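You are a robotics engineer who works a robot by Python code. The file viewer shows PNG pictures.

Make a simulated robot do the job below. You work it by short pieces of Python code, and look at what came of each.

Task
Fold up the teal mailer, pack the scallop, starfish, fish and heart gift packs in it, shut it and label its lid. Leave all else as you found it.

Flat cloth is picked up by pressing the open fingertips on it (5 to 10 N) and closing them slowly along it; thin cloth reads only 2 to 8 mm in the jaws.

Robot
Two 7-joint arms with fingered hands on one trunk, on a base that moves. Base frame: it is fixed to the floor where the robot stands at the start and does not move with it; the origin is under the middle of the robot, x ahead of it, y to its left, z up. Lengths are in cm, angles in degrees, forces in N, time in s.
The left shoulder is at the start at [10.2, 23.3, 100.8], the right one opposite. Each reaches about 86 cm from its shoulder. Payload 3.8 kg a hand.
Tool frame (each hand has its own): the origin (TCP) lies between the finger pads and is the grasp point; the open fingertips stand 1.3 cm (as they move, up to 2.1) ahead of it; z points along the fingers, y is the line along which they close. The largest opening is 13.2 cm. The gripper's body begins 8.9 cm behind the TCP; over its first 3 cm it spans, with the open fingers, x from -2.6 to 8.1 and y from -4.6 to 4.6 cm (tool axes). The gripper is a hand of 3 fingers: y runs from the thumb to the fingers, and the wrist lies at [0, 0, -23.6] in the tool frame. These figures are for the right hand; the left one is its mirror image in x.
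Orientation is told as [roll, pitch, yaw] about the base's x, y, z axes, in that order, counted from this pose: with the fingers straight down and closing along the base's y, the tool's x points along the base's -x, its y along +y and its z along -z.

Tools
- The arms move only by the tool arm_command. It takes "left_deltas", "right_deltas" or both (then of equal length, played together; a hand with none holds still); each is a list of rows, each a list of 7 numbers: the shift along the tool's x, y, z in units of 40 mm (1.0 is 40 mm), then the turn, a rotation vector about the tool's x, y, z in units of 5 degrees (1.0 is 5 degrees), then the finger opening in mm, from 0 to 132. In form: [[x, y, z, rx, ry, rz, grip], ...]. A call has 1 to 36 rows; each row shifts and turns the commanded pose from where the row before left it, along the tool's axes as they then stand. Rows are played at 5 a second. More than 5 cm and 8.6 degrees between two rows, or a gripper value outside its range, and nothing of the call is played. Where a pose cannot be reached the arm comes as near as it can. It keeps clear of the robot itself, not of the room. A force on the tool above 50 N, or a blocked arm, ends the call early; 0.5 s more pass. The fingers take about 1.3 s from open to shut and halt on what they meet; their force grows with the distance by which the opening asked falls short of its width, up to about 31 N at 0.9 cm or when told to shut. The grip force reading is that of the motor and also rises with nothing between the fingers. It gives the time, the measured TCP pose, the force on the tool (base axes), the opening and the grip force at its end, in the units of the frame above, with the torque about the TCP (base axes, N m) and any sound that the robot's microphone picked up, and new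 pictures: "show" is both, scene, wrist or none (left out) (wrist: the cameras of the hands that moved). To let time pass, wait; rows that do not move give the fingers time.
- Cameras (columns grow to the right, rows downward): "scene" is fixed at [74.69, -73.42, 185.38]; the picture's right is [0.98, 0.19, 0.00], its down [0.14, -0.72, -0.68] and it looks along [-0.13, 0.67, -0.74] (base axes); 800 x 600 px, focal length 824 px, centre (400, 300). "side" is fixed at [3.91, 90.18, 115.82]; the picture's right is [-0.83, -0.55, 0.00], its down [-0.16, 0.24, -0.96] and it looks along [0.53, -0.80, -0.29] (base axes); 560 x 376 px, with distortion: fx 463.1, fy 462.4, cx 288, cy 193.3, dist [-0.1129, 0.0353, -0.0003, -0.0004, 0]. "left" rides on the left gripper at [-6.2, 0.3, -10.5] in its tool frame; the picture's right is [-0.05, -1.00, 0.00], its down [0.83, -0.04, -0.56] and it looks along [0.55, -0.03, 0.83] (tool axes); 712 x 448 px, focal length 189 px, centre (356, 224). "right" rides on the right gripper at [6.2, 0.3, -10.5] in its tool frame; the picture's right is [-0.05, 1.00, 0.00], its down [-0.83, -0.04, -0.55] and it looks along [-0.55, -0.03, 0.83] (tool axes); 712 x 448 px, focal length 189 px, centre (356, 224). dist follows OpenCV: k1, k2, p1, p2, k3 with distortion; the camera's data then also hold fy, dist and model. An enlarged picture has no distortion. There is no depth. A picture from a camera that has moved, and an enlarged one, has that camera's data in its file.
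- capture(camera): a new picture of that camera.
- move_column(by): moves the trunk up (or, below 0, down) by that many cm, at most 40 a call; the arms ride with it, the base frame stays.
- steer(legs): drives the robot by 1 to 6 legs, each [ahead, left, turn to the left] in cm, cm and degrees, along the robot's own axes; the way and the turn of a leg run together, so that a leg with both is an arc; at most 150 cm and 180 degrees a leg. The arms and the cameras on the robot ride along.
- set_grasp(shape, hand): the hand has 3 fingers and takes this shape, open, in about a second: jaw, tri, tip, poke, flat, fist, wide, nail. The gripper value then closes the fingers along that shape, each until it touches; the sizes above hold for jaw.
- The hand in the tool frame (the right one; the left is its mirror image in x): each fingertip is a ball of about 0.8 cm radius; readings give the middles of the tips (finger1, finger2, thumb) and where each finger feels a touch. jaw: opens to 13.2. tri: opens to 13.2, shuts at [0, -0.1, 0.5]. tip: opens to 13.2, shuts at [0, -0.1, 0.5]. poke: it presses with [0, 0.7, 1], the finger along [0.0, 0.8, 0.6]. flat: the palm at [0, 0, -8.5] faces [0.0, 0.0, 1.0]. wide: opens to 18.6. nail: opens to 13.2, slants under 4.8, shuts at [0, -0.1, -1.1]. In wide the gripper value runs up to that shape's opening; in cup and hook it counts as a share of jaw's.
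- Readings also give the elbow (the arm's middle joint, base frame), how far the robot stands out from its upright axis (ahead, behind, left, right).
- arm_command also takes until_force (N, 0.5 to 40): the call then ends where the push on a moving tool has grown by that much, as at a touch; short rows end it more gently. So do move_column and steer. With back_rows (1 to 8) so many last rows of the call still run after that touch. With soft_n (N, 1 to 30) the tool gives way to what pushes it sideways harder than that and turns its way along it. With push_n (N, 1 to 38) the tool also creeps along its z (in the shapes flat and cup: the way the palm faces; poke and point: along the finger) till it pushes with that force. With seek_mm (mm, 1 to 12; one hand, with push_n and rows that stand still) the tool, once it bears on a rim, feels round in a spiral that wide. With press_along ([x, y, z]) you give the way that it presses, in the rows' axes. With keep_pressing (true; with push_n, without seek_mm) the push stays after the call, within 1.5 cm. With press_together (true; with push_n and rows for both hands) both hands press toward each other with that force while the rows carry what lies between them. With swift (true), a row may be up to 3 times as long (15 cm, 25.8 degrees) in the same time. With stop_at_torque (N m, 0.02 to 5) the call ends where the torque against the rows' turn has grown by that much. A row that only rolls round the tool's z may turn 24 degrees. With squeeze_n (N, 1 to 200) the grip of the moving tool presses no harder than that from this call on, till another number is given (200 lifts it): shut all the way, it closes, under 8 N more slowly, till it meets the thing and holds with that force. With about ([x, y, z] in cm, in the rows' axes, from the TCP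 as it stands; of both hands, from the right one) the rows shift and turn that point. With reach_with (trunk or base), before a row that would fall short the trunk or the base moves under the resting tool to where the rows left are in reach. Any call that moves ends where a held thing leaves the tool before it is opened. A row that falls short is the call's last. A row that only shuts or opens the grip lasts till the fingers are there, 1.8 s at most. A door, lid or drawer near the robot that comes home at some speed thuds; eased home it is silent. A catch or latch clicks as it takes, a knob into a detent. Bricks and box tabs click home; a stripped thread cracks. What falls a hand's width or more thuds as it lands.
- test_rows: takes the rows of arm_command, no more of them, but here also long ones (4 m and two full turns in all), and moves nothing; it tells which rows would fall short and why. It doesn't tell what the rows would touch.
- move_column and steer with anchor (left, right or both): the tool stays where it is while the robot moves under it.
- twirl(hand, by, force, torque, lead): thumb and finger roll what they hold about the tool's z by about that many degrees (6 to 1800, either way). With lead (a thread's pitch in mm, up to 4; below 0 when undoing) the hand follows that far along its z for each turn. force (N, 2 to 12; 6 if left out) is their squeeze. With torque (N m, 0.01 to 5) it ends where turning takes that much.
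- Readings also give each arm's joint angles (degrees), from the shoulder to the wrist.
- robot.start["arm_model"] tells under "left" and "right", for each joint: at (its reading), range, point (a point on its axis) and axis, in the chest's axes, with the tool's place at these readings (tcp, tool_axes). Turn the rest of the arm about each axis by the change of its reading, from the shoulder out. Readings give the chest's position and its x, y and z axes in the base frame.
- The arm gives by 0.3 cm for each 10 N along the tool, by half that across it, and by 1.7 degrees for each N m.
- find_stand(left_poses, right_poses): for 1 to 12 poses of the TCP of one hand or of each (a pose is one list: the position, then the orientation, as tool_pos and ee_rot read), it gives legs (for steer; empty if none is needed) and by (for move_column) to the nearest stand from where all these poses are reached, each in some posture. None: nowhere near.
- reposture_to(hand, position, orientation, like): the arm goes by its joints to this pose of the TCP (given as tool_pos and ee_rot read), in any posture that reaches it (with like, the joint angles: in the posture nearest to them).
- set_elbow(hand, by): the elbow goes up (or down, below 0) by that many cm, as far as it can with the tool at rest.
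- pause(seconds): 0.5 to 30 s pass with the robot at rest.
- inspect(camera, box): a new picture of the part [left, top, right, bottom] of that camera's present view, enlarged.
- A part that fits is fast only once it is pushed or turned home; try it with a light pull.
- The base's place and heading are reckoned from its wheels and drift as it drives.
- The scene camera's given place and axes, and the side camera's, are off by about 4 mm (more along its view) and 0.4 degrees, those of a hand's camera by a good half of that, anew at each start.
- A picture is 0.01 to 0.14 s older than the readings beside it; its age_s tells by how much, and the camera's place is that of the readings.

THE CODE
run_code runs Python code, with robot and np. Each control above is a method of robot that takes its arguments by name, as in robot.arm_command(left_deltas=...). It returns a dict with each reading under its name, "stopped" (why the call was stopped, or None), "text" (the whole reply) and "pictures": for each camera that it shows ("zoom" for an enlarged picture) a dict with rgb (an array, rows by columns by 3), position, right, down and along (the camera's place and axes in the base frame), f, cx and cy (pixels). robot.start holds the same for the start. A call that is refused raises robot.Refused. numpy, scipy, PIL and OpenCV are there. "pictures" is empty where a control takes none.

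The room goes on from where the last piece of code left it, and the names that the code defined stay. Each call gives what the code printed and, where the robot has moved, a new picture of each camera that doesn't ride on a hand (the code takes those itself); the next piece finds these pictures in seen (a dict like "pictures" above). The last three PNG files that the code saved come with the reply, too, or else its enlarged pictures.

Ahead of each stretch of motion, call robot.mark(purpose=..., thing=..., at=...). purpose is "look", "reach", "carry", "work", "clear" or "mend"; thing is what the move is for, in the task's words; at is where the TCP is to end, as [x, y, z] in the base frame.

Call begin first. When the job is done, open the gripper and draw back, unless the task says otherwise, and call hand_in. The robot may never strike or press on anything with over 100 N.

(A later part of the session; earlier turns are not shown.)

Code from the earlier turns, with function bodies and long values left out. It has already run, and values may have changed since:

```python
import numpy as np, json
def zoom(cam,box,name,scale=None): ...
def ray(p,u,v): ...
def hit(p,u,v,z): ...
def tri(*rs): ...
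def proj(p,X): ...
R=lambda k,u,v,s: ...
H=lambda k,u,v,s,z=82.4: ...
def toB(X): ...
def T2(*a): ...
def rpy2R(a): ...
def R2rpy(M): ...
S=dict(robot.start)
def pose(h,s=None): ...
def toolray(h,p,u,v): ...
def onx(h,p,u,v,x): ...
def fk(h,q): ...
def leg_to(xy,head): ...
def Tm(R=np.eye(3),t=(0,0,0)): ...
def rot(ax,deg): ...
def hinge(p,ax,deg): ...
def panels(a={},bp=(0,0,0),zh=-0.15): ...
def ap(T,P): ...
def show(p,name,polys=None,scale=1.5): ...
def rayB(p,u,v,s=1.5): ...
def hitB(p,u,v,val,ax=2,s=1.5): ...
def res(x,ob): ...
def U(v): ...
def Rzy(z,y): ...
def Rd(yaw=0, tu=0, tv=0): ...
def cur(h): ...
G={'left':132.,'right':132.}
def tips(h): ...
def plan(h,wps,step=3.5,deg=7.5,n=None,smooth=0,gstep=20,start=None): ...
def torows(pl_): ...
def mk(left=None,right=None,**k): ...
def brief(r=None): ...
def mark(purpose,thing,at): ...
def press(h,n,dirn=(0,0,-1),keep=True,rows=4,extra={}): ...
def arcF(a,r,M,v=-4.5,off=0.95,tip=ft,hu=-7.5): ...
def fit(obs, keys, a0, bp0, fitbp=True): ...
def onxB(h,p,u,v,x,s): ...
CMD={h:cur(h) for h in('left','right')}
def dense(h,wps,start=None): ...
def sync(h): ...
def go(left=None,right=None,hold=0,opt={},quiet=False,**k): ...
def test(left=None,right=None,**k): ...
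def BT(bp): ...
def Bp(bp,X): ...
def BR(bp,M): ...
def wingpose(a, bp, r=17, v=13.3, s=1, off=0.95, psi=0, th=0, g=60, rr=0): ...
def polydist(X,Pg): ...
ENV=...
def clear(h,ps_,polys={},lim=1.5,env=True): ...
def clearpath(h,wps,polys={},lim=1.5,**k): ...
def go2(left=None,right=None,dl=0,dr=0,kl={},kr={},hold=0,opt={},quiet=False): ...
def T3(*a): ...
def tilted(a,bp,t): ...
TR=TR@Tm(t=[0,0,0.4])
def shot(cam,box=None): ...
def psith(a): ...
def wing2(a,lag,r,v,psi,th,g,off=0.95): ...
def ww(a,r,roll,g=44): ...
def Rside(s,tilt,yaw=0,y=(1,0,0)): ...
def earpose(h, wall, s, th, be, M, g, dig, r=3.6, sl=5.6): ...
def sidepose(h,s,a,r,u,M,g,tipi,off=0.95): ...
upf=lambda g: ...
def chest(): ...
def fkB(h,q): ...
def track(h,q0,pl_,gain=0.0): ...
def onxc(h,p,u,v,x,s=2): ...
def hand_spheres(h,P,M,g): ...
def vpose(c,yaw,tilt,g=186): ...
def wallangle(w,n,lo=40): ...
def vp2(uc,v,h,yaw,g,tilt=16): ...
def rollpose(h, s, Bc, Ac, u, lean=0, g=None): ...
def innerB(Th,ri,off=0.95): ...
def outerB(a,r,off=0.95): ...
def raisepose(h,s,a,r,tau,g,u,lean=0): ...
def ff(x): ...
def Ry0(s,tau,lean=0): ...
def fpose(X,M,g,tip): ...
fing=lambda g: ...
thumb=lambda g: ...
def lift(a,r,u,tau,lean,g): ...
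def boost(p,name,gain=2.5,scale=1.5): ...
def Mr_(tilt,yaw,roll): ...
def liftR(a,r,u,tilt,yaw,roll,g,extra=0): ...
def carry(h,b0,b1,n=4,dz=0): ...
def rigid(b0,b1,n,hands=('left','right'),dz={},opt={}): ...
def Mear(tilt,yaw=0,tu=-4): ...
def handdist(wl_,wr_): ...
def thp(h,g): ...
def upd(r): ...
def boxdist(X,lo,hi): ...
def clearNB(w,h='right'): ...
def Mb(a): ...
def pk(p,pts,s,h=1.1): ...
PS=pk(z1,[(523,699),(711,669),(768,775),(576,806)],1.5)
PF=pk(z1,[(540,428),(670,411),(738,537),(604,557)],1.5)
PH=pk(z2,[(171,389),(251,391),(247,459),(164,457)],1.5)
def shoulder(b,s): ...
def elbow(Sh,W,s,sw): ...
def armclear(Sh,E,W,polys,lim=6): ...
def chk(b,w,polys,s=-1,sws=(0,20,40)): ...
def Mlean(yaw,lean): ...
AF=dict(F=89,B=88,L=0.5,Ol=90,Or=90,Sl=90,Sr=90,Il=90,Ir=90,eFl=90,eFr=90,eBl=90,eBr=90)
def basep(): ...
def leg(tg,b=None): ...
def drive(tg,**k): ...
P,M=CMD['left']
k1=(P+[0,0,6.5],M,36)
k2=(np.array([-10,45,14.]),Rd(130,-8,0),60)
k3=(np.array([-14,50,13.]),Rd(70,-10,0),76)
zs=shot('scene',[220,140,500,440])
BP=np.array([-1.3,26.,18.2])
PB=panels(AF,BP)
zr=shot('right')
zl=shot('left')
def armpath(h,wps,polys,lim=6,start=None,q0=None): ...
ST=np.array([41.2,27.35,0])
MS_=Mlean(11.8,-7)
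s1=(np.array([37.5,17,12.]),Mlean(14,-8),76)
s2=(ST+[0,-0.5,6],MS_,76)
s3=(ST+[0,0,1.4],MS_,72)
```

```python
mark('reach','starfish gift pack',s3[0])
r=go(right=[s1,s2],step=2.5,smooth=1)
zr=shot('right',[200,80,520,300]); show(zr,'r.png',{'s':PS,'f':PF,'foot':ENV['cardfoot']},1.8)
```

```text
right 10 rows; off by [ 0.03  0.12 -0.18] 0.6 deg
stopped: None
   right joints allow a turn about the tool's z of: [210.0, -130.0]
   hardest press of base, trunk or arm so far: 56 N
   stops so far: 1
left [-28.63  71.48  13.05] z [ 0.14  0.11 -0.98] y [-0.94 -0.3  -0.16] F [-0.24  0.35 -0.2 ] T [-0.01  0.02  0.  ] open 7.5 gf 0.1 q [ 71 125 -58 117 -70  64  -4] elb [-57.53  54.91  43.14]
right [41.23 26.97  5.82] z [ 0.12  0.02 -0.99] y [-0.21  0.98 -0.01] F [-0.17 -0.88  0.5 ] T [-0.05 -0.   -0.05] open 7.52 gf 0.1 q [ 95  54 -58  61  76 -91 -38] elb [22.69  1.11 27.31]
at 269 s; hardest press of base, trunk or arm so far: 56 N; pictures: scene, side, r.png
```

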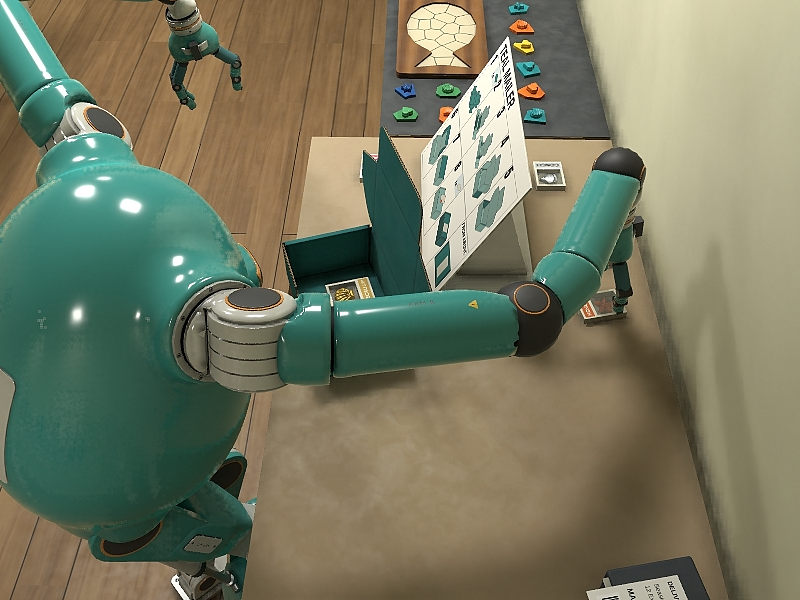

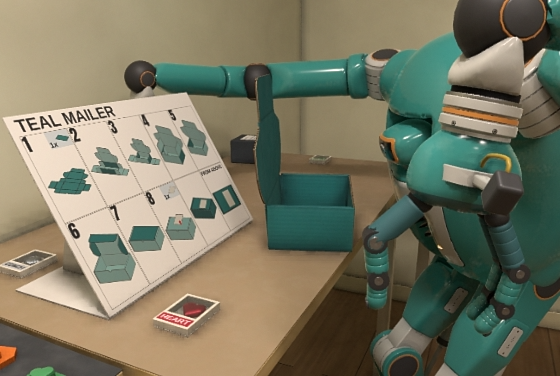

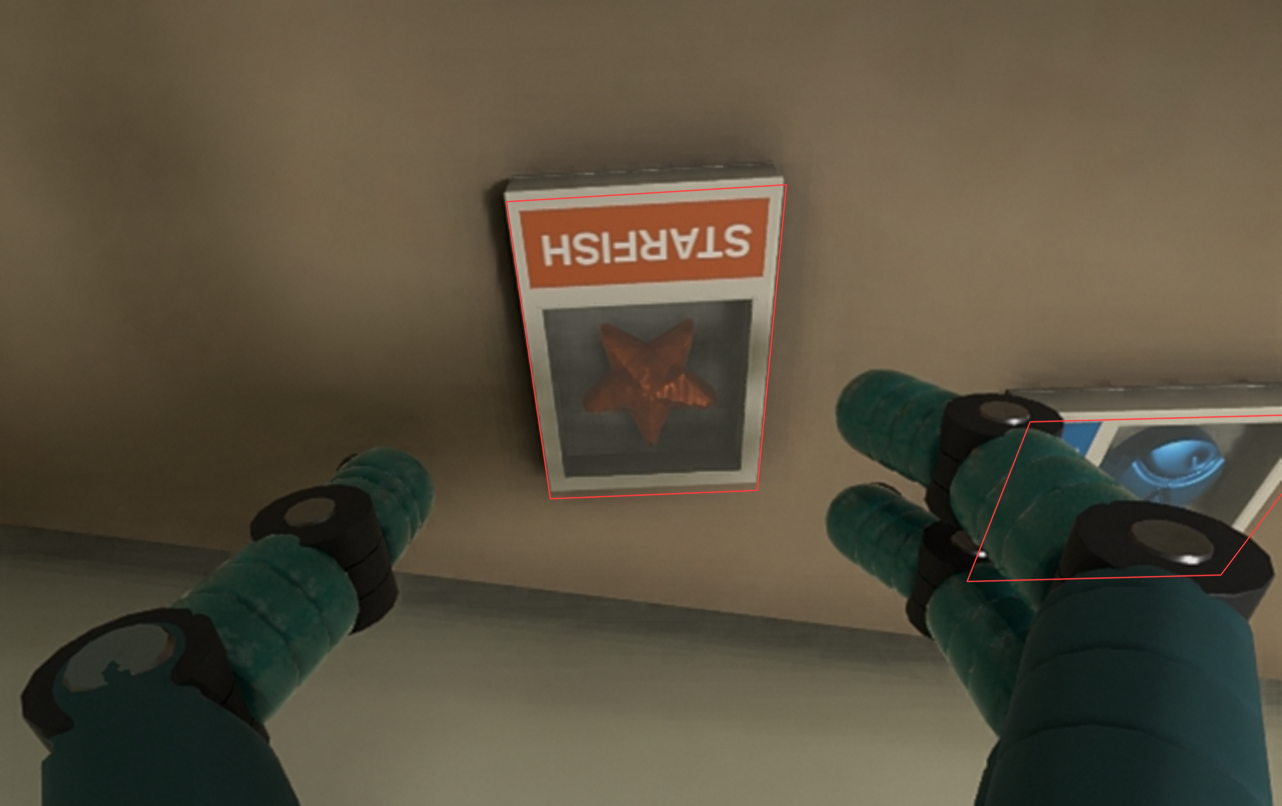

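```python
s3=(ST+[-0.2,-0.15,1.52],MS_,72)
go(right=[s3],step=1.5,quiet=True)
r=go(right=[(s3[0],MS_,40)],gstep=12,hold=2,opt=dict(squeeze_n=10))
if 4.9<S['right_opening']<5.9:
    t1=(ST+[-0.5,-1,5],MS_,40); t2=(np.array([38,17,11.]),Mlean(18,-7),40); t3=(np.array([33,10,13.]),Mlean(30,-6),40)
    mark('carry','starfish gift pack',Bp(BP,[1.5,-3.8,1.6]))
    armpath('right',[t1,t2,t3],PB)
    r=go(right=[t1,t2,t3],step=3,smooth=1)
zr=shot('right'); show(zr,'r.png',None,1.5)
```

```text
right 5 rows; off by [-0.06 -0.02 -0.02] 0.5 deg
stopped: None
   left_mean force: [0.13, 0.07, 0.11]
   right_mean force: [-0.1, 0.18, 0.73]
   right_touch: [[1.13, 2.87, 0.74], [-1.08, 2.79, 0.52], [-0.01, -2.57, 0.31]]
   right joints allow a turn about the tool's z of: [210.0, -130.0]
   hardest press of base, trunk or arm so far: 56 N
   stops so far: 1
left [-28.64  71.51  13.04] z [ 0.14  0.11 -0.98] y [-0.94 -0.3  -0.16] F [-0.37 -0.34  0.6 ] T [ 0.    0.01 -0.02] open 7.5 gf 0.0 q [ 71 125 -58 117 -70  65  -4] elb [-57.2   54.88  43.23]
right [40.94 27.18  1.5 ] z [ 0.12  0.02 -0.99] y [-0.21  0.98 -0.  ] F [0.43 0.63 0.8 ] T [ 0.01  0.02 -0.01] open 5.01 gf 9.7 q [ 92  53 -60  61  76 -86 -38] elb [22.55  1.04 25.44]
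right arm {'card': (5.3, 25, '1/6')} | last q [ 82.  92. -49. 104.  95. -91. -47.] elbow [ 19. -19.  33.] min elbow h 27 qmin [ 82.  57. -59.  65.  78. -94. -47.] qmax [ 94.  92. -49. 104.  95. -90. -36.]
right 8 rows; off by [-0.08 -0.23 -0.14] 0.1 deg
stopped: None
   right_touch: [[1.21, 2.84, 0.51], [-1.26, 2.82, 0.47], [-0.02, -2.6, 0.4]]
   right joints allow a turn about the tool's z of: [220.0, -120.0]
   hardest press of base, trunk or arm so far: 56 N
   stops so far: 1
left [-28.64  71.52  13.03] z [ 0.14  0.11 -0.98] y [-0.94 -0.3  -0.16] F [ 0.57 -0.21  0.8 ] T [0.01 0.02 0.03] open 7.5 gf 0.1 q [ 71 125 -58 117 -70  64  -4] elb [-57.63  54.79  43.02]
right [32.92  9.77 12.86] z [ 0.09  0.05 -0.99] y [-0.5   0.87 -0.  ] F [0.09 0.49 0.7 ] T [-0.02 -0.01  0.  ] open 5.02 gf 10.6 q [ 82  92 -48 104  95 -91 -47] elb [ 19.65 -18.92  33.35]
at 275 s; hardest press of base, trunk or arm so far: 56 N; pictures: scene, side, r.png
```

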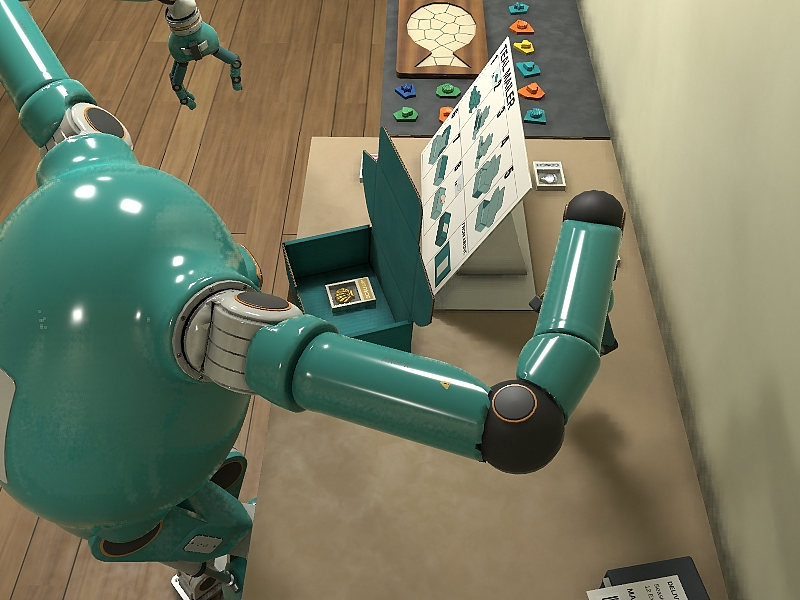

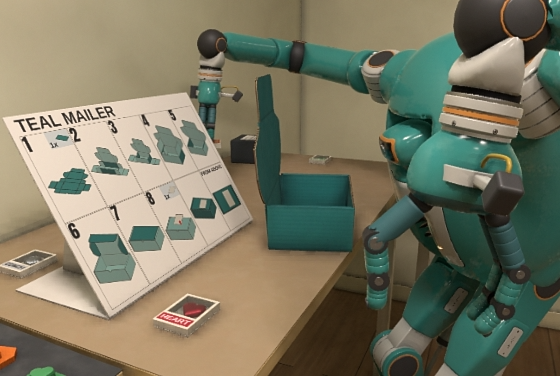

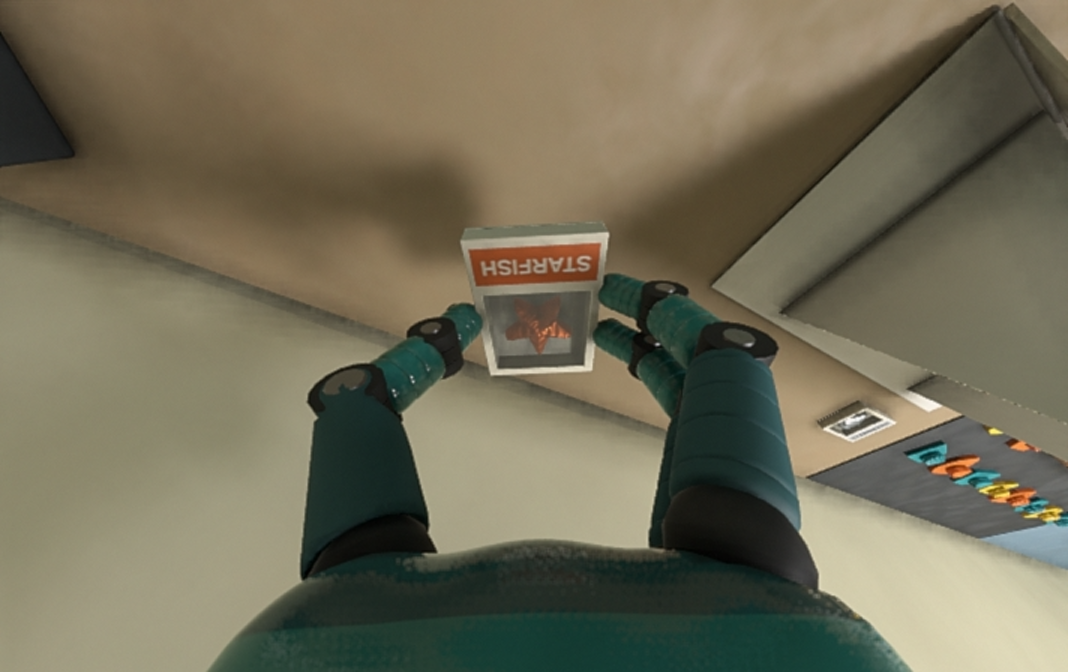

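```python
MR_=BR(BP,Mlean(0,-7))
u2=(Bp(BP,[0.5,-4.2,12.5]),MR_,55); u3=(Bp(BP,[1.5,-3.8,2.8]),MR_,55)
for b in[(-41,6,32),(-44,8,26)]:
    print(b); chk(b,u2,PB,sws=(0,25)); chk(b,u3,PB,sws=(0,25))
r=drive((-44,8,26))
u0=(np.array([3.,2,14]),Mlean(18,-7),40); u1=(Bp(BP,[-1.5,-13,14]),MR_,40); u2=(u2[0],MR_,40); u3=(u3[0],MR_,40)
G['right']=55; clearpath('right',[(w[0],w[1],55) for w in(u0,u1,u2,u3)],PB,lim=3); G['right']=40
armpath('right',[u0,u1,u2,u3],PB); test(right=[u0,u1,u2,u3])
```

```text
(-41, 6, 32)
  sw 0 reach 38.1 E [ 9. -6. 33.] {}
  sw 25 reach 38.1 E [ 8. -4. 23.] {}
  hand {}
  sw 0 reach 38.8 E [ 9. -6. 28.] {'L': (5.4, 24), 'T': (4.8, 24), 'Dr': (5.7, 24)}
  sw 25 reach 38.8 E [ 7. -5. 18.] {'L': (5.3, 24), 'T': (5.2, 27), 'Dr': (5.4, 23)}
  hand {'table': (1.7, 'f1tip'), 'base': (1.2, 'f1tip'), 'eFr': (1.4, 'thp'), 'eBr': (0.7, 'thp'), 'Or': (0.8, 'thp'), 'Ir': (0.5, 'thp')}
(-44, 8, 26)
  sw 0 reach 40.8 E [ 5. -8. 33.] {}
  sw 25 reach 40.8 E [ 4. -5. 23.] {}
  hand {}
  sw 0 reach 41.5 E [ 5. -7. 28.] {'L': (5.6, 27), 'T': (5.2, 27)}
  sw 25 reach 41.5 E [ 3. -7. 18.] {'L': (5.6, 27), 'T': (5.2, 27)}
  hand {'table': (1.7, 'f1tip'), 'base': (1.2, 'f1tip'), 'eFr': (1.4, 'thp'), 'eBr': (0.7, 'thp'), 'Or': (0.8, 'thp'), 'Ir': (0.5, 'thp')}
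leg [-13.0, 5.9, -12.0] -> [-44.1    7.92  26.51]
stopped: None
   right_touch: [[1.25, 2.82, 0.52], [-1.13, 2.75, 0.49], [-0.02, -2.62, 0.37]]
   hardest press of base, trunk or arm so far: 56 N
   stops so far: 1
left [-30.34  68.21  12.96] z [ 0.16  0.07 -0.98] y [-0.98 -0.1  -0.16] F [ 0.69 -0.13 -0.1 ] T [0.01 0.01 0.01] open 7.5 gf 0.2 q [ 71 125 -58 117 -70  64  -4] elb [-62.01  57.83  43.07]
right [17.39 -4.88 12.94] z [ 0.1   0.03 -0.99] y [-0.32  0.95 -0.  ] F [-0.86 -0.24 -0.2 ] T [-0.04 -0.03 -0.01] open 4.99 gf 9.8 q [ 82  92 -48 104  94 -91 -47] elb [ -1.77 -30.34  33.12]
right {'Ir': (0.5, 'thp', '31/31'), 'eBr': (0.7, 'thp', '31/31'), 'Or': (0.8, 'thp', '31/31'), 'eFr': (1.4, 'thp', '31/31'), 'base': (1.2, 'f1tip', '31/31'), 'table': (1.7, 'f1tip', '31/31')}
right arm {'T': (5.2, 27, '12/12'), 'L': (5.7, 27, '12/12')} | last q [ 94.  46. -65. 109.  75. -95.  -0.] elbow [ 5. -7. 24.] min elbow h 24 qmin [  82.   46.  -65.  109.   75. -103.  -40.] qmax [101.  93. -46. 132.  98. -90.   1.]
8 rows: ['every row is in reach']
at 277 s; hardest press of base, trunk or arm so far: 56 N; pictures: scene, side
```

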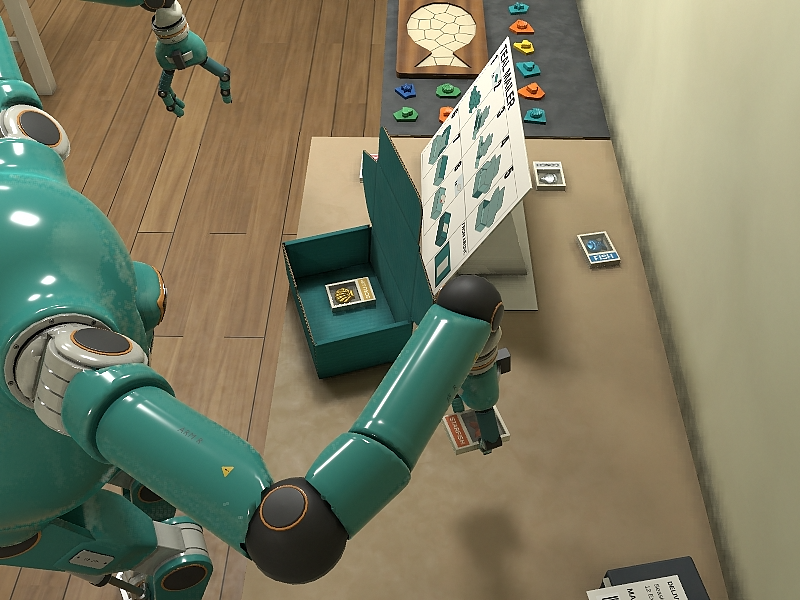

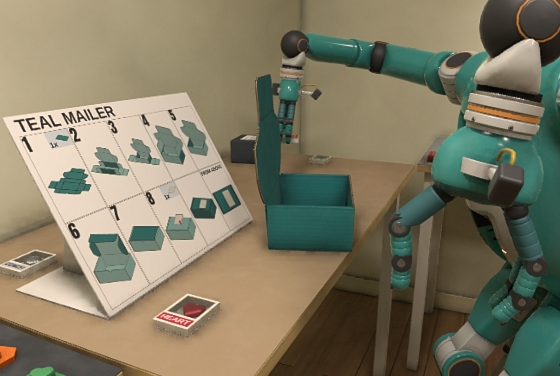

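```python
r=go(right=[u0,u1,u2],step=3.2,smooth=1)
zr=shot('right'); show(zr,'r.png',PB,1.8)
```

```text
right 12 rows; off by [-0.05  0.02  0.16] 0.3 deg
stopped: None
   right_touch: [[1.25, 2.8, 0.36], [-1.1, 2.76, 0.47], [-0.07, -2.56, 0.43]]
   right joints allow a turn about the tool's z of: [170.0, -170.0]
   hardest press of base, trunk or arm so far: 56 N
   stops so far: 1
left [-30.39  68.2   12.97] z [ 0.16  0.07 -0.98] y [-0.98 -0.1  -0.16] F [-0.69  0.13 -0.5 ] T [ 0.04 -0.03  0.02] open 7.5 gf 0.0 q [ 71 125 -58 117 -70  65  -4] elb [-62.3   57.72  43.13]
right [ 0.44 22.19 12.66] z [ 0.11  0.04 -0.99] y [-0.31  0.95  0.  ] F [-0.1   0.53 -0.9 ] T [-0.   -0.01  0.03] open 4.99 gf 10.2 q [ 105   50  -61  111   88 -100    1] elb [ 5.37 -6.97 30.75]
at 280 s; hardest press of base, trunk or arm so far: 56 N; pictures: scene, side, r.png
```

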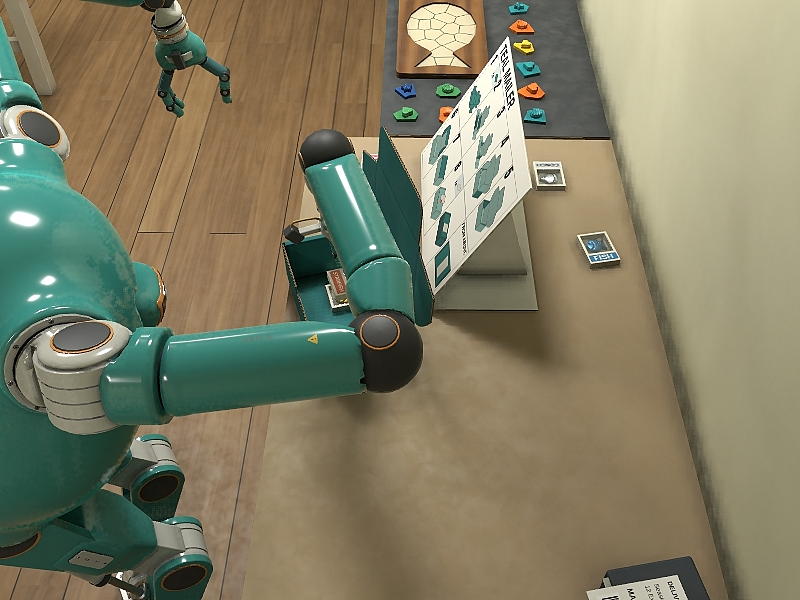

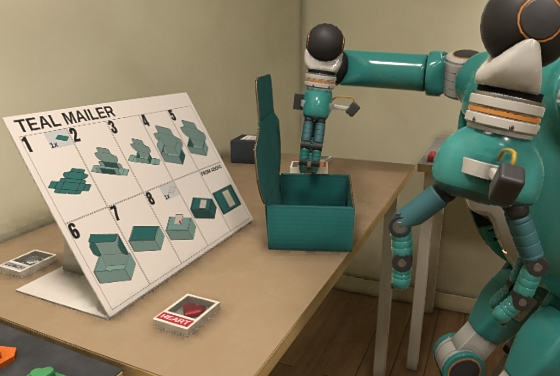

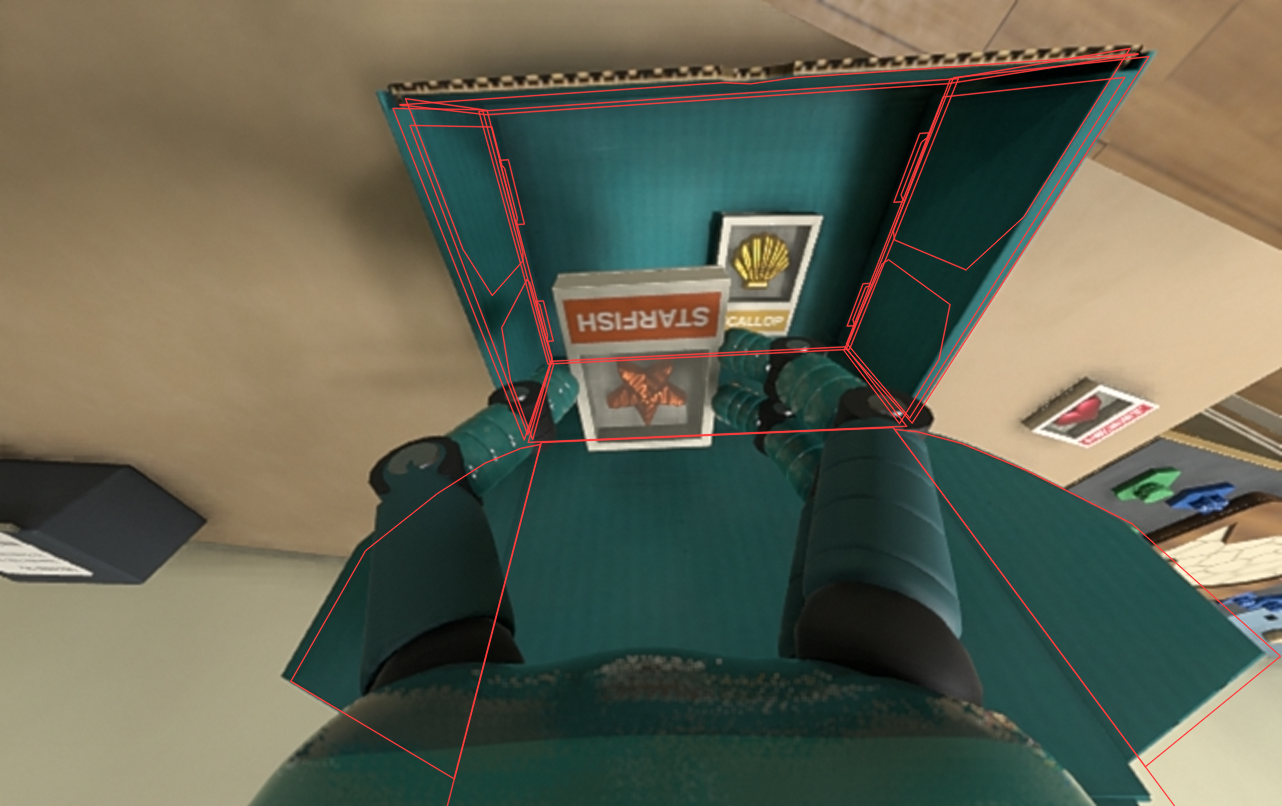

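```python
print([ap(np.linalg.inv(BT(BP)),hitB(zr,*uv,1.4,s=1.8)) for uv in[(722,215),(822,216),(793,334)]])
u3=(Bp(BP,[1.5,-4.2,2.9]),MR_,40); u4=(Bp(BP,[1.5,-4.2,1.45]),MR_,40)
go(right=[u3],step=2.5,quiet=True)
r=go(right=[u4],step=0.45,opt=dict(until_force=2.5),quiet=True); print(cur('right')[0])
P,M=CMD['right']; G['right']=52
mark('clear','starfish gift pack',P+[0,0,11])
go(right=[(P,M,62)],gstep=6,quiet=True)
r=go(right=[(P+[0,0,11],M,62)],step=3)
zr=shot('right'); show(zr,'r.png',PB,1.8)
```

```text
[array([-2.55,  0.61,  1.4 ]), array([-2.2 ,  6.13,  1.4 ]), array([5.1 , 6.28, 1.4 ])]
>> stopped: stopped in row 4 (right hand): the force on the tool changed by as much as was asked; the commanded pose now lies on the row's line, as far along as the tool got
[ 1.45 22.54  1.72]
right 4 rows; off by [0.05 0.19 0.4 ] 0.2 deg
stopped: None
   right joints allow a turn about the tool's z of: [170.0, -170.0]
   hardest press of base, trunk or arm so far: 56 N
   stops so far: 1
left [-30.53  68.16  13.  ] z [ 0.16  0.07 -0.98] y [-0.98 -0.1  -0.16] F [0.31 0.04 0.2 ] T [ 0.01 -0.01 -0.02] open 7.5 gf 0.0 q [ 71 125 -58 117 -70  65  -4] elb [-61.93  57.9   43.09]
right [ 1.5  22.74 13.07] z [ 0.11  0.04 -0.99] y [-0.31  0.95  0.  ] F [-0.65 -0.18 -0.3 ] T [ 0.    0.   -0.01] open 6.2 gf 0.1 q [ 104   49  -60  108   87 -101   -1] elb [ 5.53 -6.53 30.77]
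at 285 s; hardest press of base, trunk or arm so far: 56 N; pictures: scene, side, r.png
```

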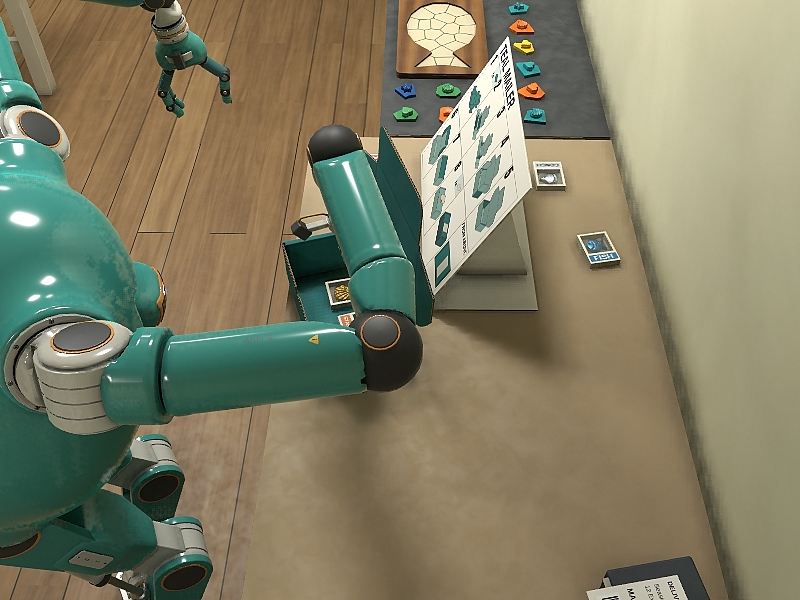

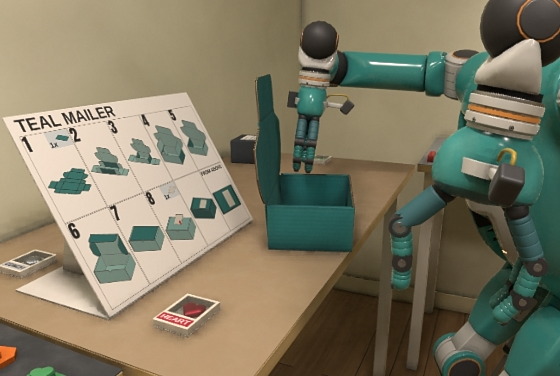

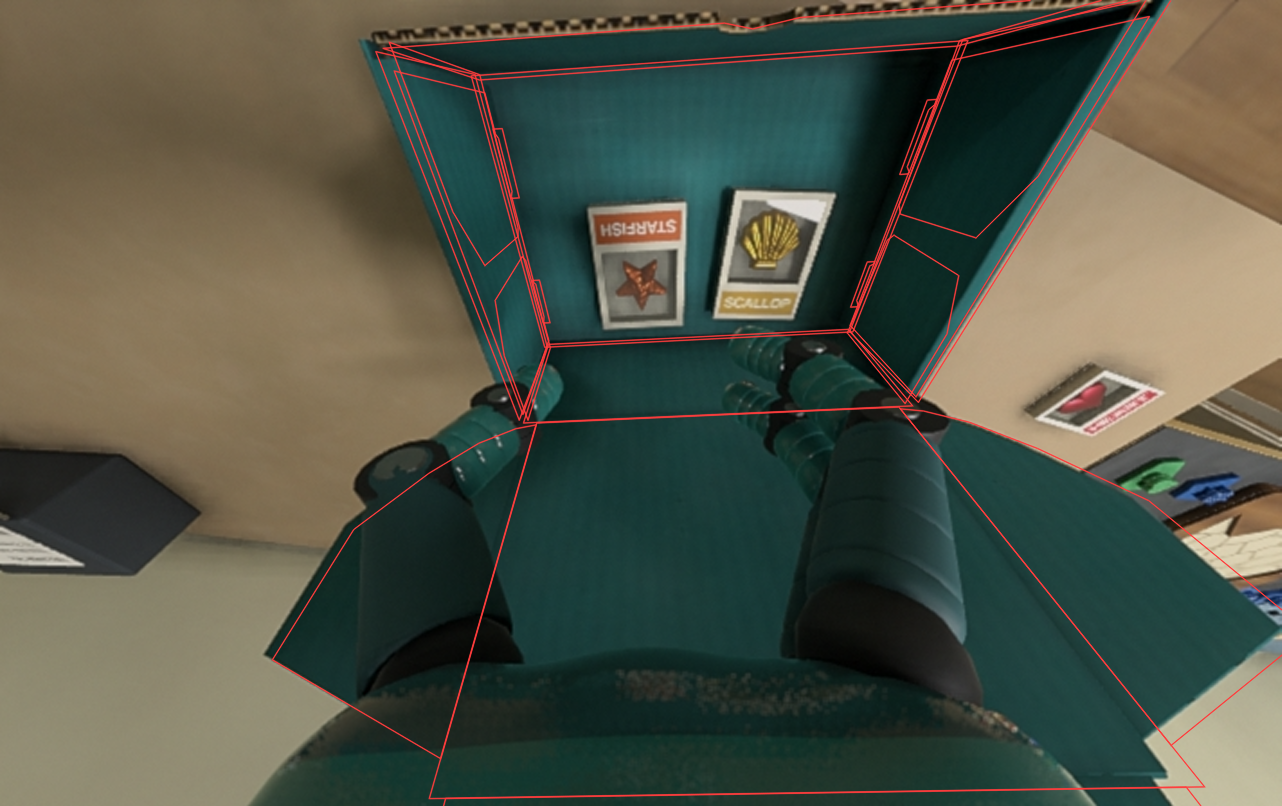

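```python
S2b=np.array([-30.5,12,55.]); b=basep()
def tf(b0,b1): return BT(b1)@np.linalg.inv(BT(b0))
FI=np.array([43.05,40.95,0]); MF=Mlean(96,-17)
f0=(np.array([31,10,13.]),Mlean(85,-10),72); f1=(np.array([41,22,9.]),Mlean(92,-15),72); f2=(FI+[0,-1.2,5.5],MF,72); f3=(FI+[0,0,1.6],MF,70)
for w in(f0,f1,f2,f3): print(w[0]); chk(S2b,w,PB,sws=(0,25))
Tb=tf(S2b,b); back=lambda w:(ap(Tb,w[0]),Tb[:3,:3]@w[1],w[2])
e1=(Bp(BP,[-1.5,-13,14]),MR_,66); e2=(np.array([4.,-3,14]),Mlean(35,-8),72); e3=back(f0); print(e3[0])
clearpath('right',[e1,e2,e3],PB,lim=4); armpath('right',[e1,e2,e3],PB)
test(right=[e1,e2,e3]+[back(w) for w in(f1,f2,f3)])
for t in np.linspace(0,1,6):
    bb=b+(S2b-b)*t; T_=tf(b,bb); w=(ap(T_,e3[0]),T_[:3,:3]@e3[1],72); print(bb,w[0],clear('right',w,PB,5))
```

```text
[31. 10. 13.]
  sw 0 reach 38.5 E [ 15. -19.  33.] {}
  sw 25 reach 38.5 E [ 17. -17.  23.] {}
  hand {}
[41. 22.  9.]
  sw 0 reach 49.9 E [23. -8. 31.] {'wall': (4.7, 27)}
  sw 25 reach 49.9 E [23. -6. 23.] {'wall': (4.7, 27)}
  hand {}
[43.05 39.75  5.5 ]
  sw 0 reach 58.6 E [25. 10. 29.] {'card': (4.3, 20), 'wall': (2.4, 27), 'Dr': (5.3, 8)}
  sw 25 reach 58.6 E [24. 11. 24.] {'card': (3.6, 20), 'wall': (2.4, 27), 'L': (5.9, 8), 'T': (5.7, 8), 'Dr': (2.3, 9)}
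  hand {'wall': (1.2, 'thp')}
[43.05 40.95  1.6 ]
  sw 0 reach 59.4 E [24. 12. 27.] {'card': (3.0, 20), 'wall': (2.4, 27), 'L': (6.0, 8), 'T': (5.1, 8), 'Dr': (3.6, 9)}
  sw 25 reach 59.4 E [23. 12. 23.] {'card': (3.1, 20), 'wall': (2.4, 27), 'L': (4.6, 9), 'T': (4.7, 8), 'Dr': (0.9, 9)}
  hand {'table': (0.3, 'f1tip'), 'wall': (1.3, 'thp')}
[  8.97 -23.17  13.  ]
right {'L': (4.0, 'conn', '0/32'), 'T': (3.8, 'conn', '0/32'), 'Or': (3.6, 'thtip', '2/32'), 'Ir': (3.6, 'thtip', '2/32')}
right arm {} | last q [  75.  134.  -69.  115.  121.  -62. -121.] elbow [-20. -37.  45.] min elbow h 31 qmin [  73.   55.  -69.  115.   89. -101. -121.] qmax [102. 134. -44. 133. 121. -62.  -0.]
15 rows: ['every row is in reach']
[-44.13   7.92  26.51] [  8.97 -23.17  13.  ] {}
[-41.4    8.73  32.21] [ 14.52 -16.93  13.  ] {}
[-38.68   9.55  37.91] [ 19.52 -10.44  13.  ] {}
[-35.95  10.37  43.61] [23.94 -3.74 13.  ] {}
[-33.23  11.18  49.3 ] [27.77  3.09 13.  ] {}
[-30.5  12.   55. ] [31. 10. 13.] {}
at 285 s; hardest press of base, trunk or arm so far: 56 N; pictures: scene, side
```

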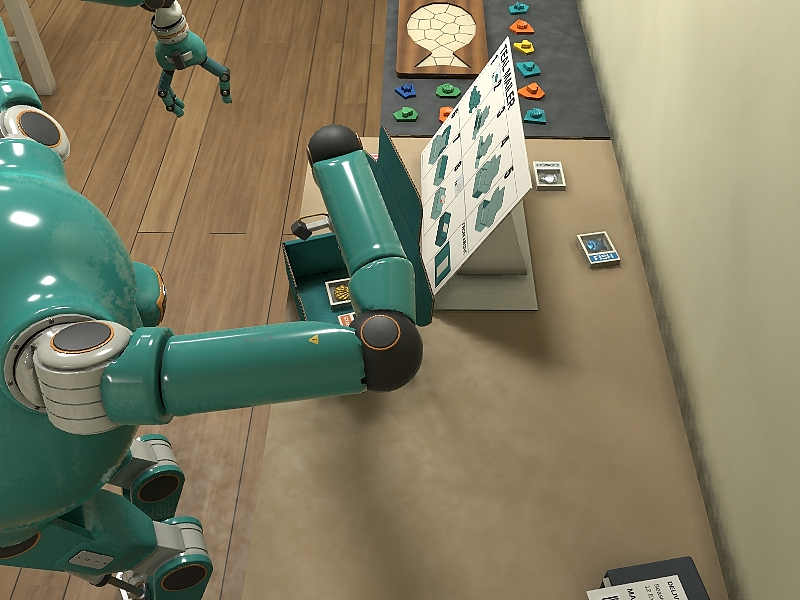

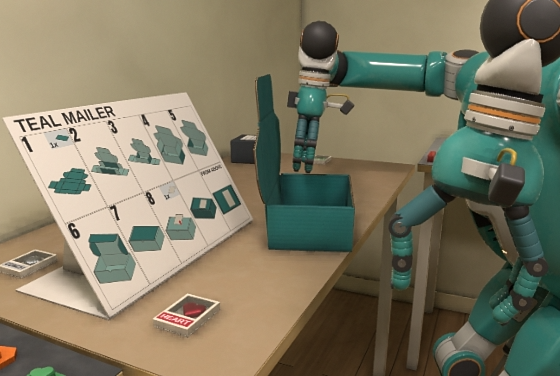

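```python
e2=(e2[0],e2[1],80); e3=(e3[0],e3[1],92)
mark('reach','fish gift pack',[42,40.8,1.5])
go(right=[e1,e2,e3],step=3.5,deg=8,smooth=1,quiet=True)
r=drive(S2b)
zr=shot('right'); show(zr,'r.png',{'f':PF,'card':ENV['card'],'foot':ENV['cardfoot']},1.8)
FI=np.array([42.0,40.8,0]); MF=Mlean(97,-17)
f1=(np.array([39.5,22,9.]),Mlean(92,-15),92); f2=(FI+[0,-1.5,5.5],MF,92); f3=(FI+[0,0,1.6],MF,92)
clearpath('right',[f1,f2,f3],PB,lim=4); armpath('right',[f1,f2,f3],PB); test(right=[f1,f2,f3])
```

```text
leg [13.1, -5.9, 28.5] -> [-30.4   12.1   54.91]
stopped: None
   hardest press of base, trunk or arm so far: 56 N
   stops so far: 1
left [-47.15  71.39  12.92] z [ 0.1   0.14 -0.98] y [-0.81 -0.56 -0.16] F [-0.16  0.23 -0.2 ] T [-0.02 -0.02  0.  ] open 7.5 gf 0.1 q [ 71 125 -58 117 -70  65  -4] elb [-69.96  47.38  43.21]
right [30.97 10.03 13.5 ] z [ 0.02  0.17 -0.98] y [-1.    0.09 -0.01] F [-0.15 -0.28  0.2 ] T [-0.01  0.03  0.  ] open 9.16 gf 0.0 q [  79  134  -71  116  120  -64 -120] elb [ 12.03 -17.08  44.24]
right {'wall': (2.2, 'thp', '22/25'), 'table': (0.3, 'f1tip', '25/25')}
right arm {'wall': (3.3, 27, '9/10'), 'card': (3.6, 20, '10/10'), 'Dr': (4.2, 8, '10/10')} | last q [  88.   69.  -67.   54.  103.  -70. -131.] elbow [25. 10. 27.] min elbow h 27 qmin [  78.   69.  -70.   54.  103.  -73. -131.] qmax [  90.  127.  -65.  110.  118.  -64. -120.]
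7 rows: ['every row is in reach']
at 291 s; hardest press of base, trunk or arm so far: 56 N; pictures: scene, side, r.png
```

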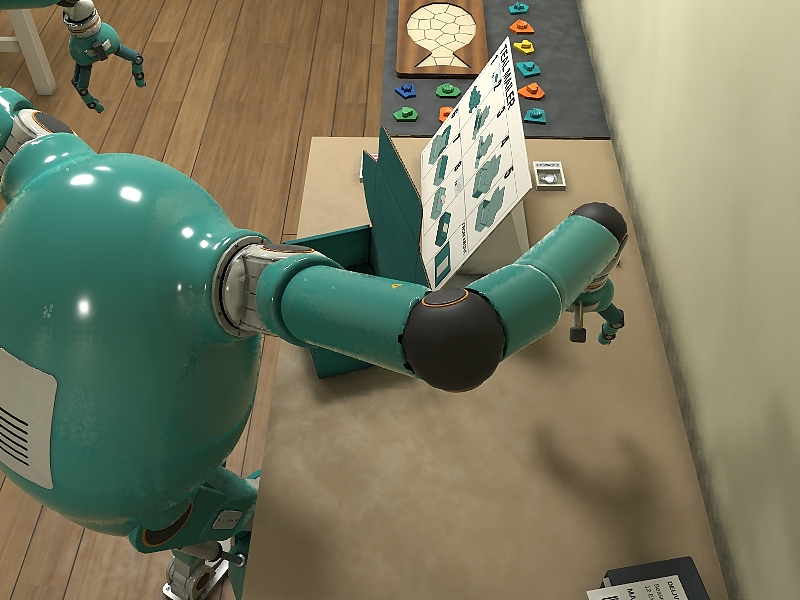

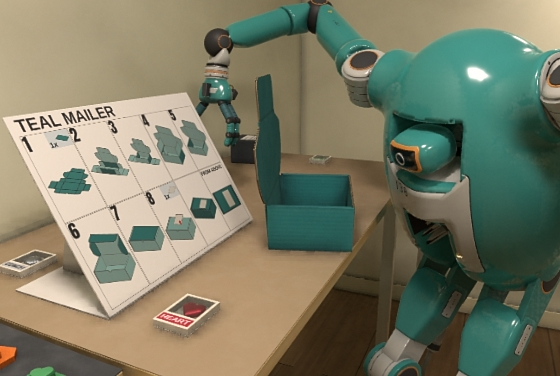

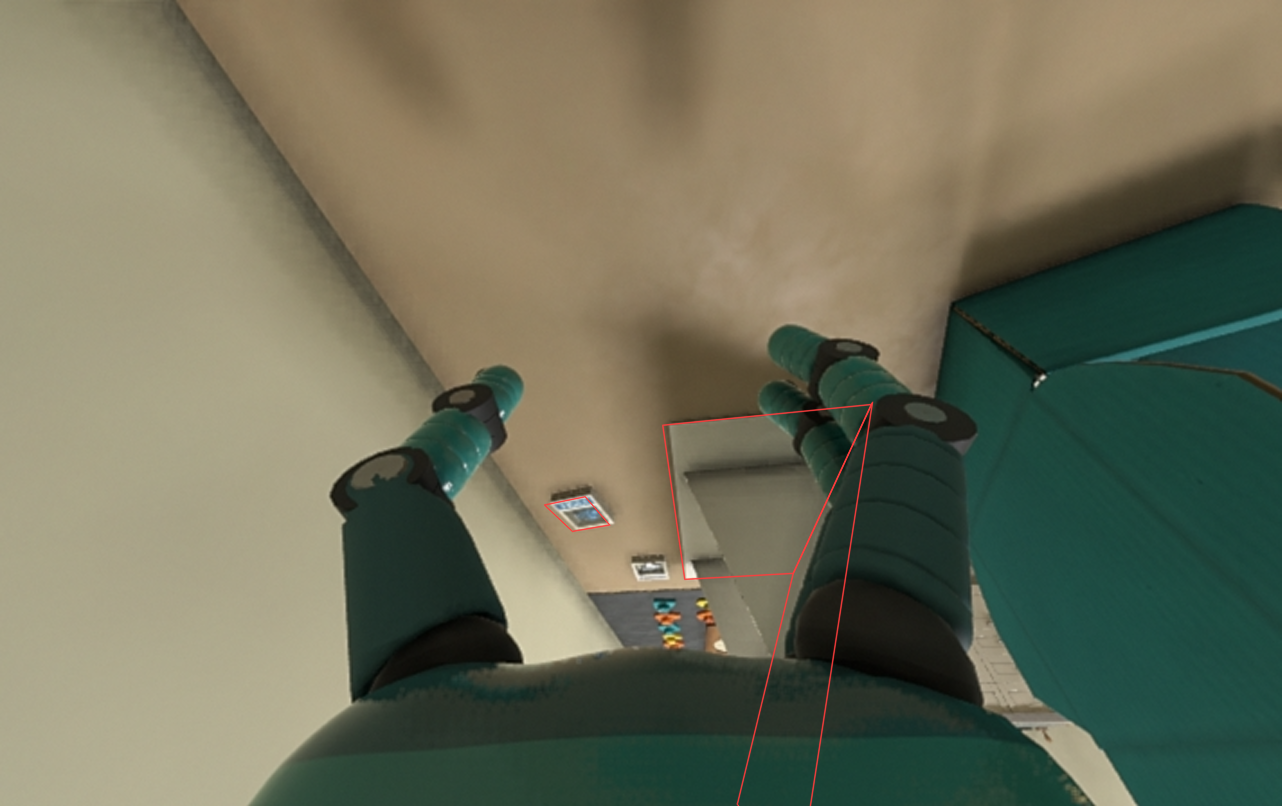

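```python
print(f1,f2,f3)
print(cur('right'),cur('left'),basep())
```

```text
(array([39.5, 22. ,  9. ]), array([[ 0.03, -1.  , -0.01],
       [-0.97, -0.03,  0.26],
       [-0.26,  0.  , -0.97]]), 92) (array([42. , 39.3,  5.5]), array([[ 0.12, -0.99, -0.04],
       [-0.95, -0.12,  0.29],
       [-0.29, -0.  , -0.96]]), 92) (array([42. , 40.8,  1.6]), array([[ 0.12, -0.99, -0.04],
       [-0.95, -0.12,  0.29],
       [-0.29, -0.  , -0.96]]), 92)
(array([30.97, 10.03, 13.5 ]), array([[-0.09, -1.  ,  0.02],
       [-0.98,  0.09,  0.17],
       [-0.17, -0.01, -0.98]])) (array([-47.15,  71.39,  12.92]), array([[ 0.57, -0.81,  0.1 ],
       [-0.82, -0.56,  0.14],
       [-0.06, -0.16, -0.98]])) [-30.4   12.1   54.91]
at 291 s; hardest press of base, trunk or arm so far: 56 N; pictures: none, as the robot has not moved
```

```python
mark('reach','fish gift pack',f3[0])
r=go(right=[f1,f2])
print(cur('right')); print({k:v for k,v in r.items() if 'elbow' in k})
p=shot('right'); show(p,'r.png')
print(r['text'])
```

```text
right 10 rows; off by [-0.18 -0.01  0.04] 0.3 deg
stopped: None
   right joints allow a turn about the tool's z of: [300.0, -40.0]
   hardest press of base, trunk or arm so far: 56 N
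   stops so far: 1
left [-47.18  71.37  12.93] z [ 0.1   0.14 -0.98] y [-0.81 -0.56 -0.16] F [-0.25 -0.26  0.1 ] T [-0.03 -0.01  0.  ] open 7.5 gf 0.1 q [ 71 125 -58 117 -70  64  -4] elb [-69.79  47.18  43.36]
right [41.82 39.29  5.54] z [-0.04  0.29 -0.96] y [-0.99 -0.12  0.  ] F [-0.08  0.12 -0.1 ] T [0.01 0.01 0.02] open 9.16 gf 0.0 q [  89   74  -65   58  103  -74 -129] elb [25.43  7.98 29.5 ]
(array([41.82, 39.29,  5.54]), array([[ 0.12, -0.99, -0.04],
       [-0.95, -0.12,  0.29],
       [-0.29,  0.  , -0.96]]))
{'left_elbow': [-22.61, 22.94, 125.5], 'right_elbow': [78.27, 2.26, 111.64]}
time: 293.3
left_tool_pos: [-4.92, 50.94, 95.07]
left_ee_rot: [-9.4, -3.4, 135.7]
left_ft_force: [-0.2, -0.3, 0.1]
left_wrist_torque: [-0.03, -0.02, 0.0]
left_opening: 7.5
left_finger_force: 0.1
left_shape: jaw
left_fingertips: [[-1.2, 4.57, 0.53], [1.26, 4.57, 0.47], [0.02, -4.73, 0.37]]
left_joint angles: [71.1, 125.2, -57.8, 117.1, -69.7, 64.5, -4.4]
left_elbow: [-22.61, 22.94, 125.5]
right_tool_pos: [88.51, 36.08, 87.68]
right_ee_rot: [0.2, -16.9, 107.9]
right_ft_force: [-0.1, 0.1, -0.1]
right_wrist_torque: [0.01, 0.01, 0.02]
right_opening: 9.16
right_finger_force: 0.0
right_shape: jaw
right_fingertips: [[1.19, 5.35, 0.58], [-1.13, 5.27, 0.59], [0.0, -5.48, 0.38]]
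right_joint angles: [89.4, 73.7, -64.9, 58.5, 103.0, -74.1, -128.7]
right_elbow: [78.27, 2.26, 111.64]
right joints allow a turn about the tool's z of: [300.0, -40.0]
trunk travel left (down, up): [-40.8, 7.4]
robot x, y, heading: [22.66, -4.12, 65.7]
stands out: [69.4, 28.0, 60.0, 54.5]
chest position: [23.84, -1.6, 111.15]
chest axes: [[0.3846, 0.8397, -0.3834], [-0.9092, 0.4164, 0.0], [0.1596, 0.3486, 0.9236]]
hardest press of base, trunk or arm so far: 56 N
stops so far: 1
at 293 s; hardest press of base, trunk or arm so far: 56 N; pictures: scene, side, r.png
```

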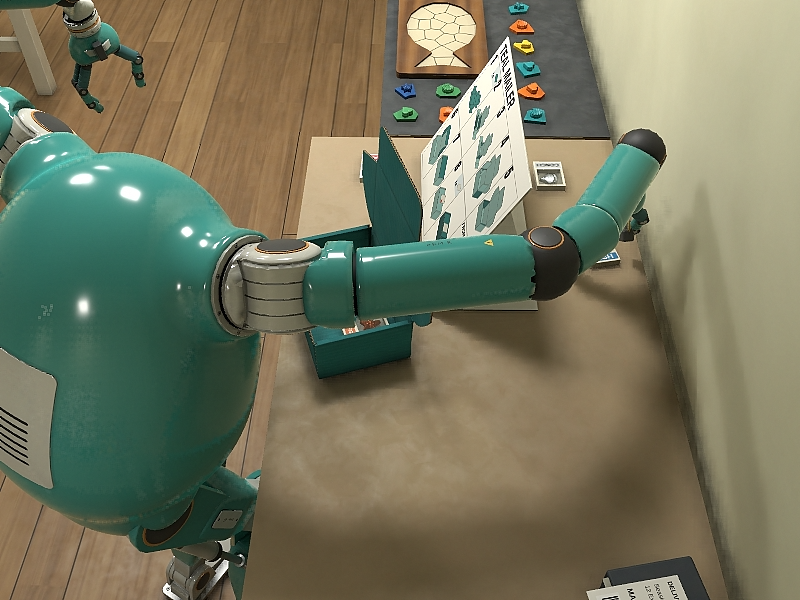

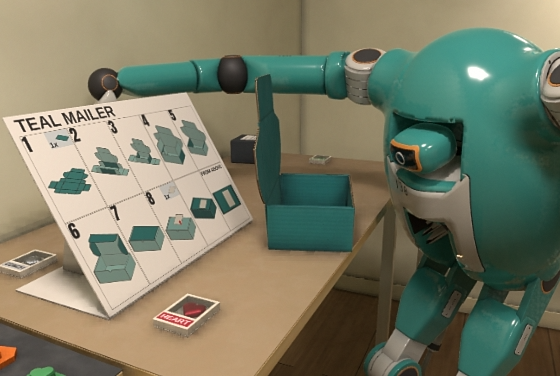

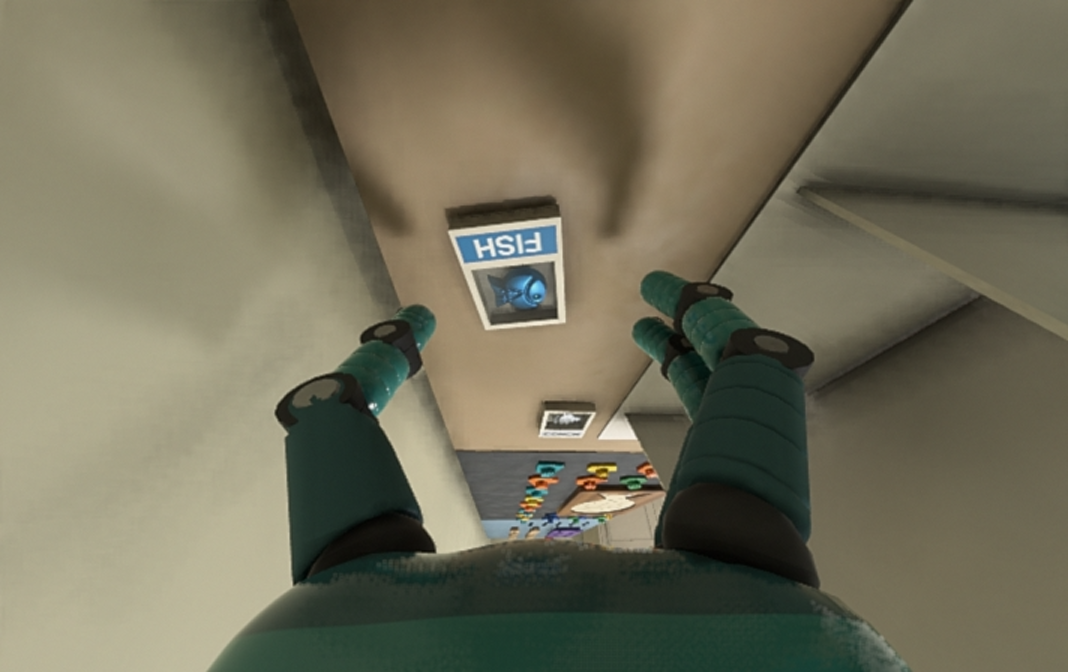

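```python
for hh in (1.1,1.4):
    C=np.array([hitB(p,x,y,hh) for x,y in [(448,229),(560,217),(566,322),(486,330)]])
    print(C, C.mean(0), np.linalg.norm(C[0]-C[1]),np.linalg.norm(C[1]-C[2]),np.linalg.norm(C[2]-C[3]))
    d=(C[0]-C[1])+(C[3]-C[2]); print(np.degrees(np.arctan2(d[1],d[0])))
print(tips('right'))
```

```text
[[45.91 37.68  1.1 ]
 [40.7  36.76  1.1 ]
 [39.26 43.88  1.1 ]
 [44.53 44.96  1.1 ]] [42.6  40.82  1.1 ] 5.2982139654239795 7.263915415934153 5.382769801640906
10.864760469425043
[[45.83 37.51  1.4 ]
 [40.74 36.6   1.4 ]
 [39.34 43.55  1.4 ]
 [44.49 44.61  1.4 ]] [42.6  40.57  1.4 ] 5.171342762521665 7.089973462548651 5.253873821950933
10.864760469425073
[[36.63 37.66  4.66]
 [36.44 39.87  5.32]
 [47.24 40.08  5.16]]
at 293 s; hardest press of base, trunk or arm so far: 56 N; pictures: none, as the robot has not moved
```

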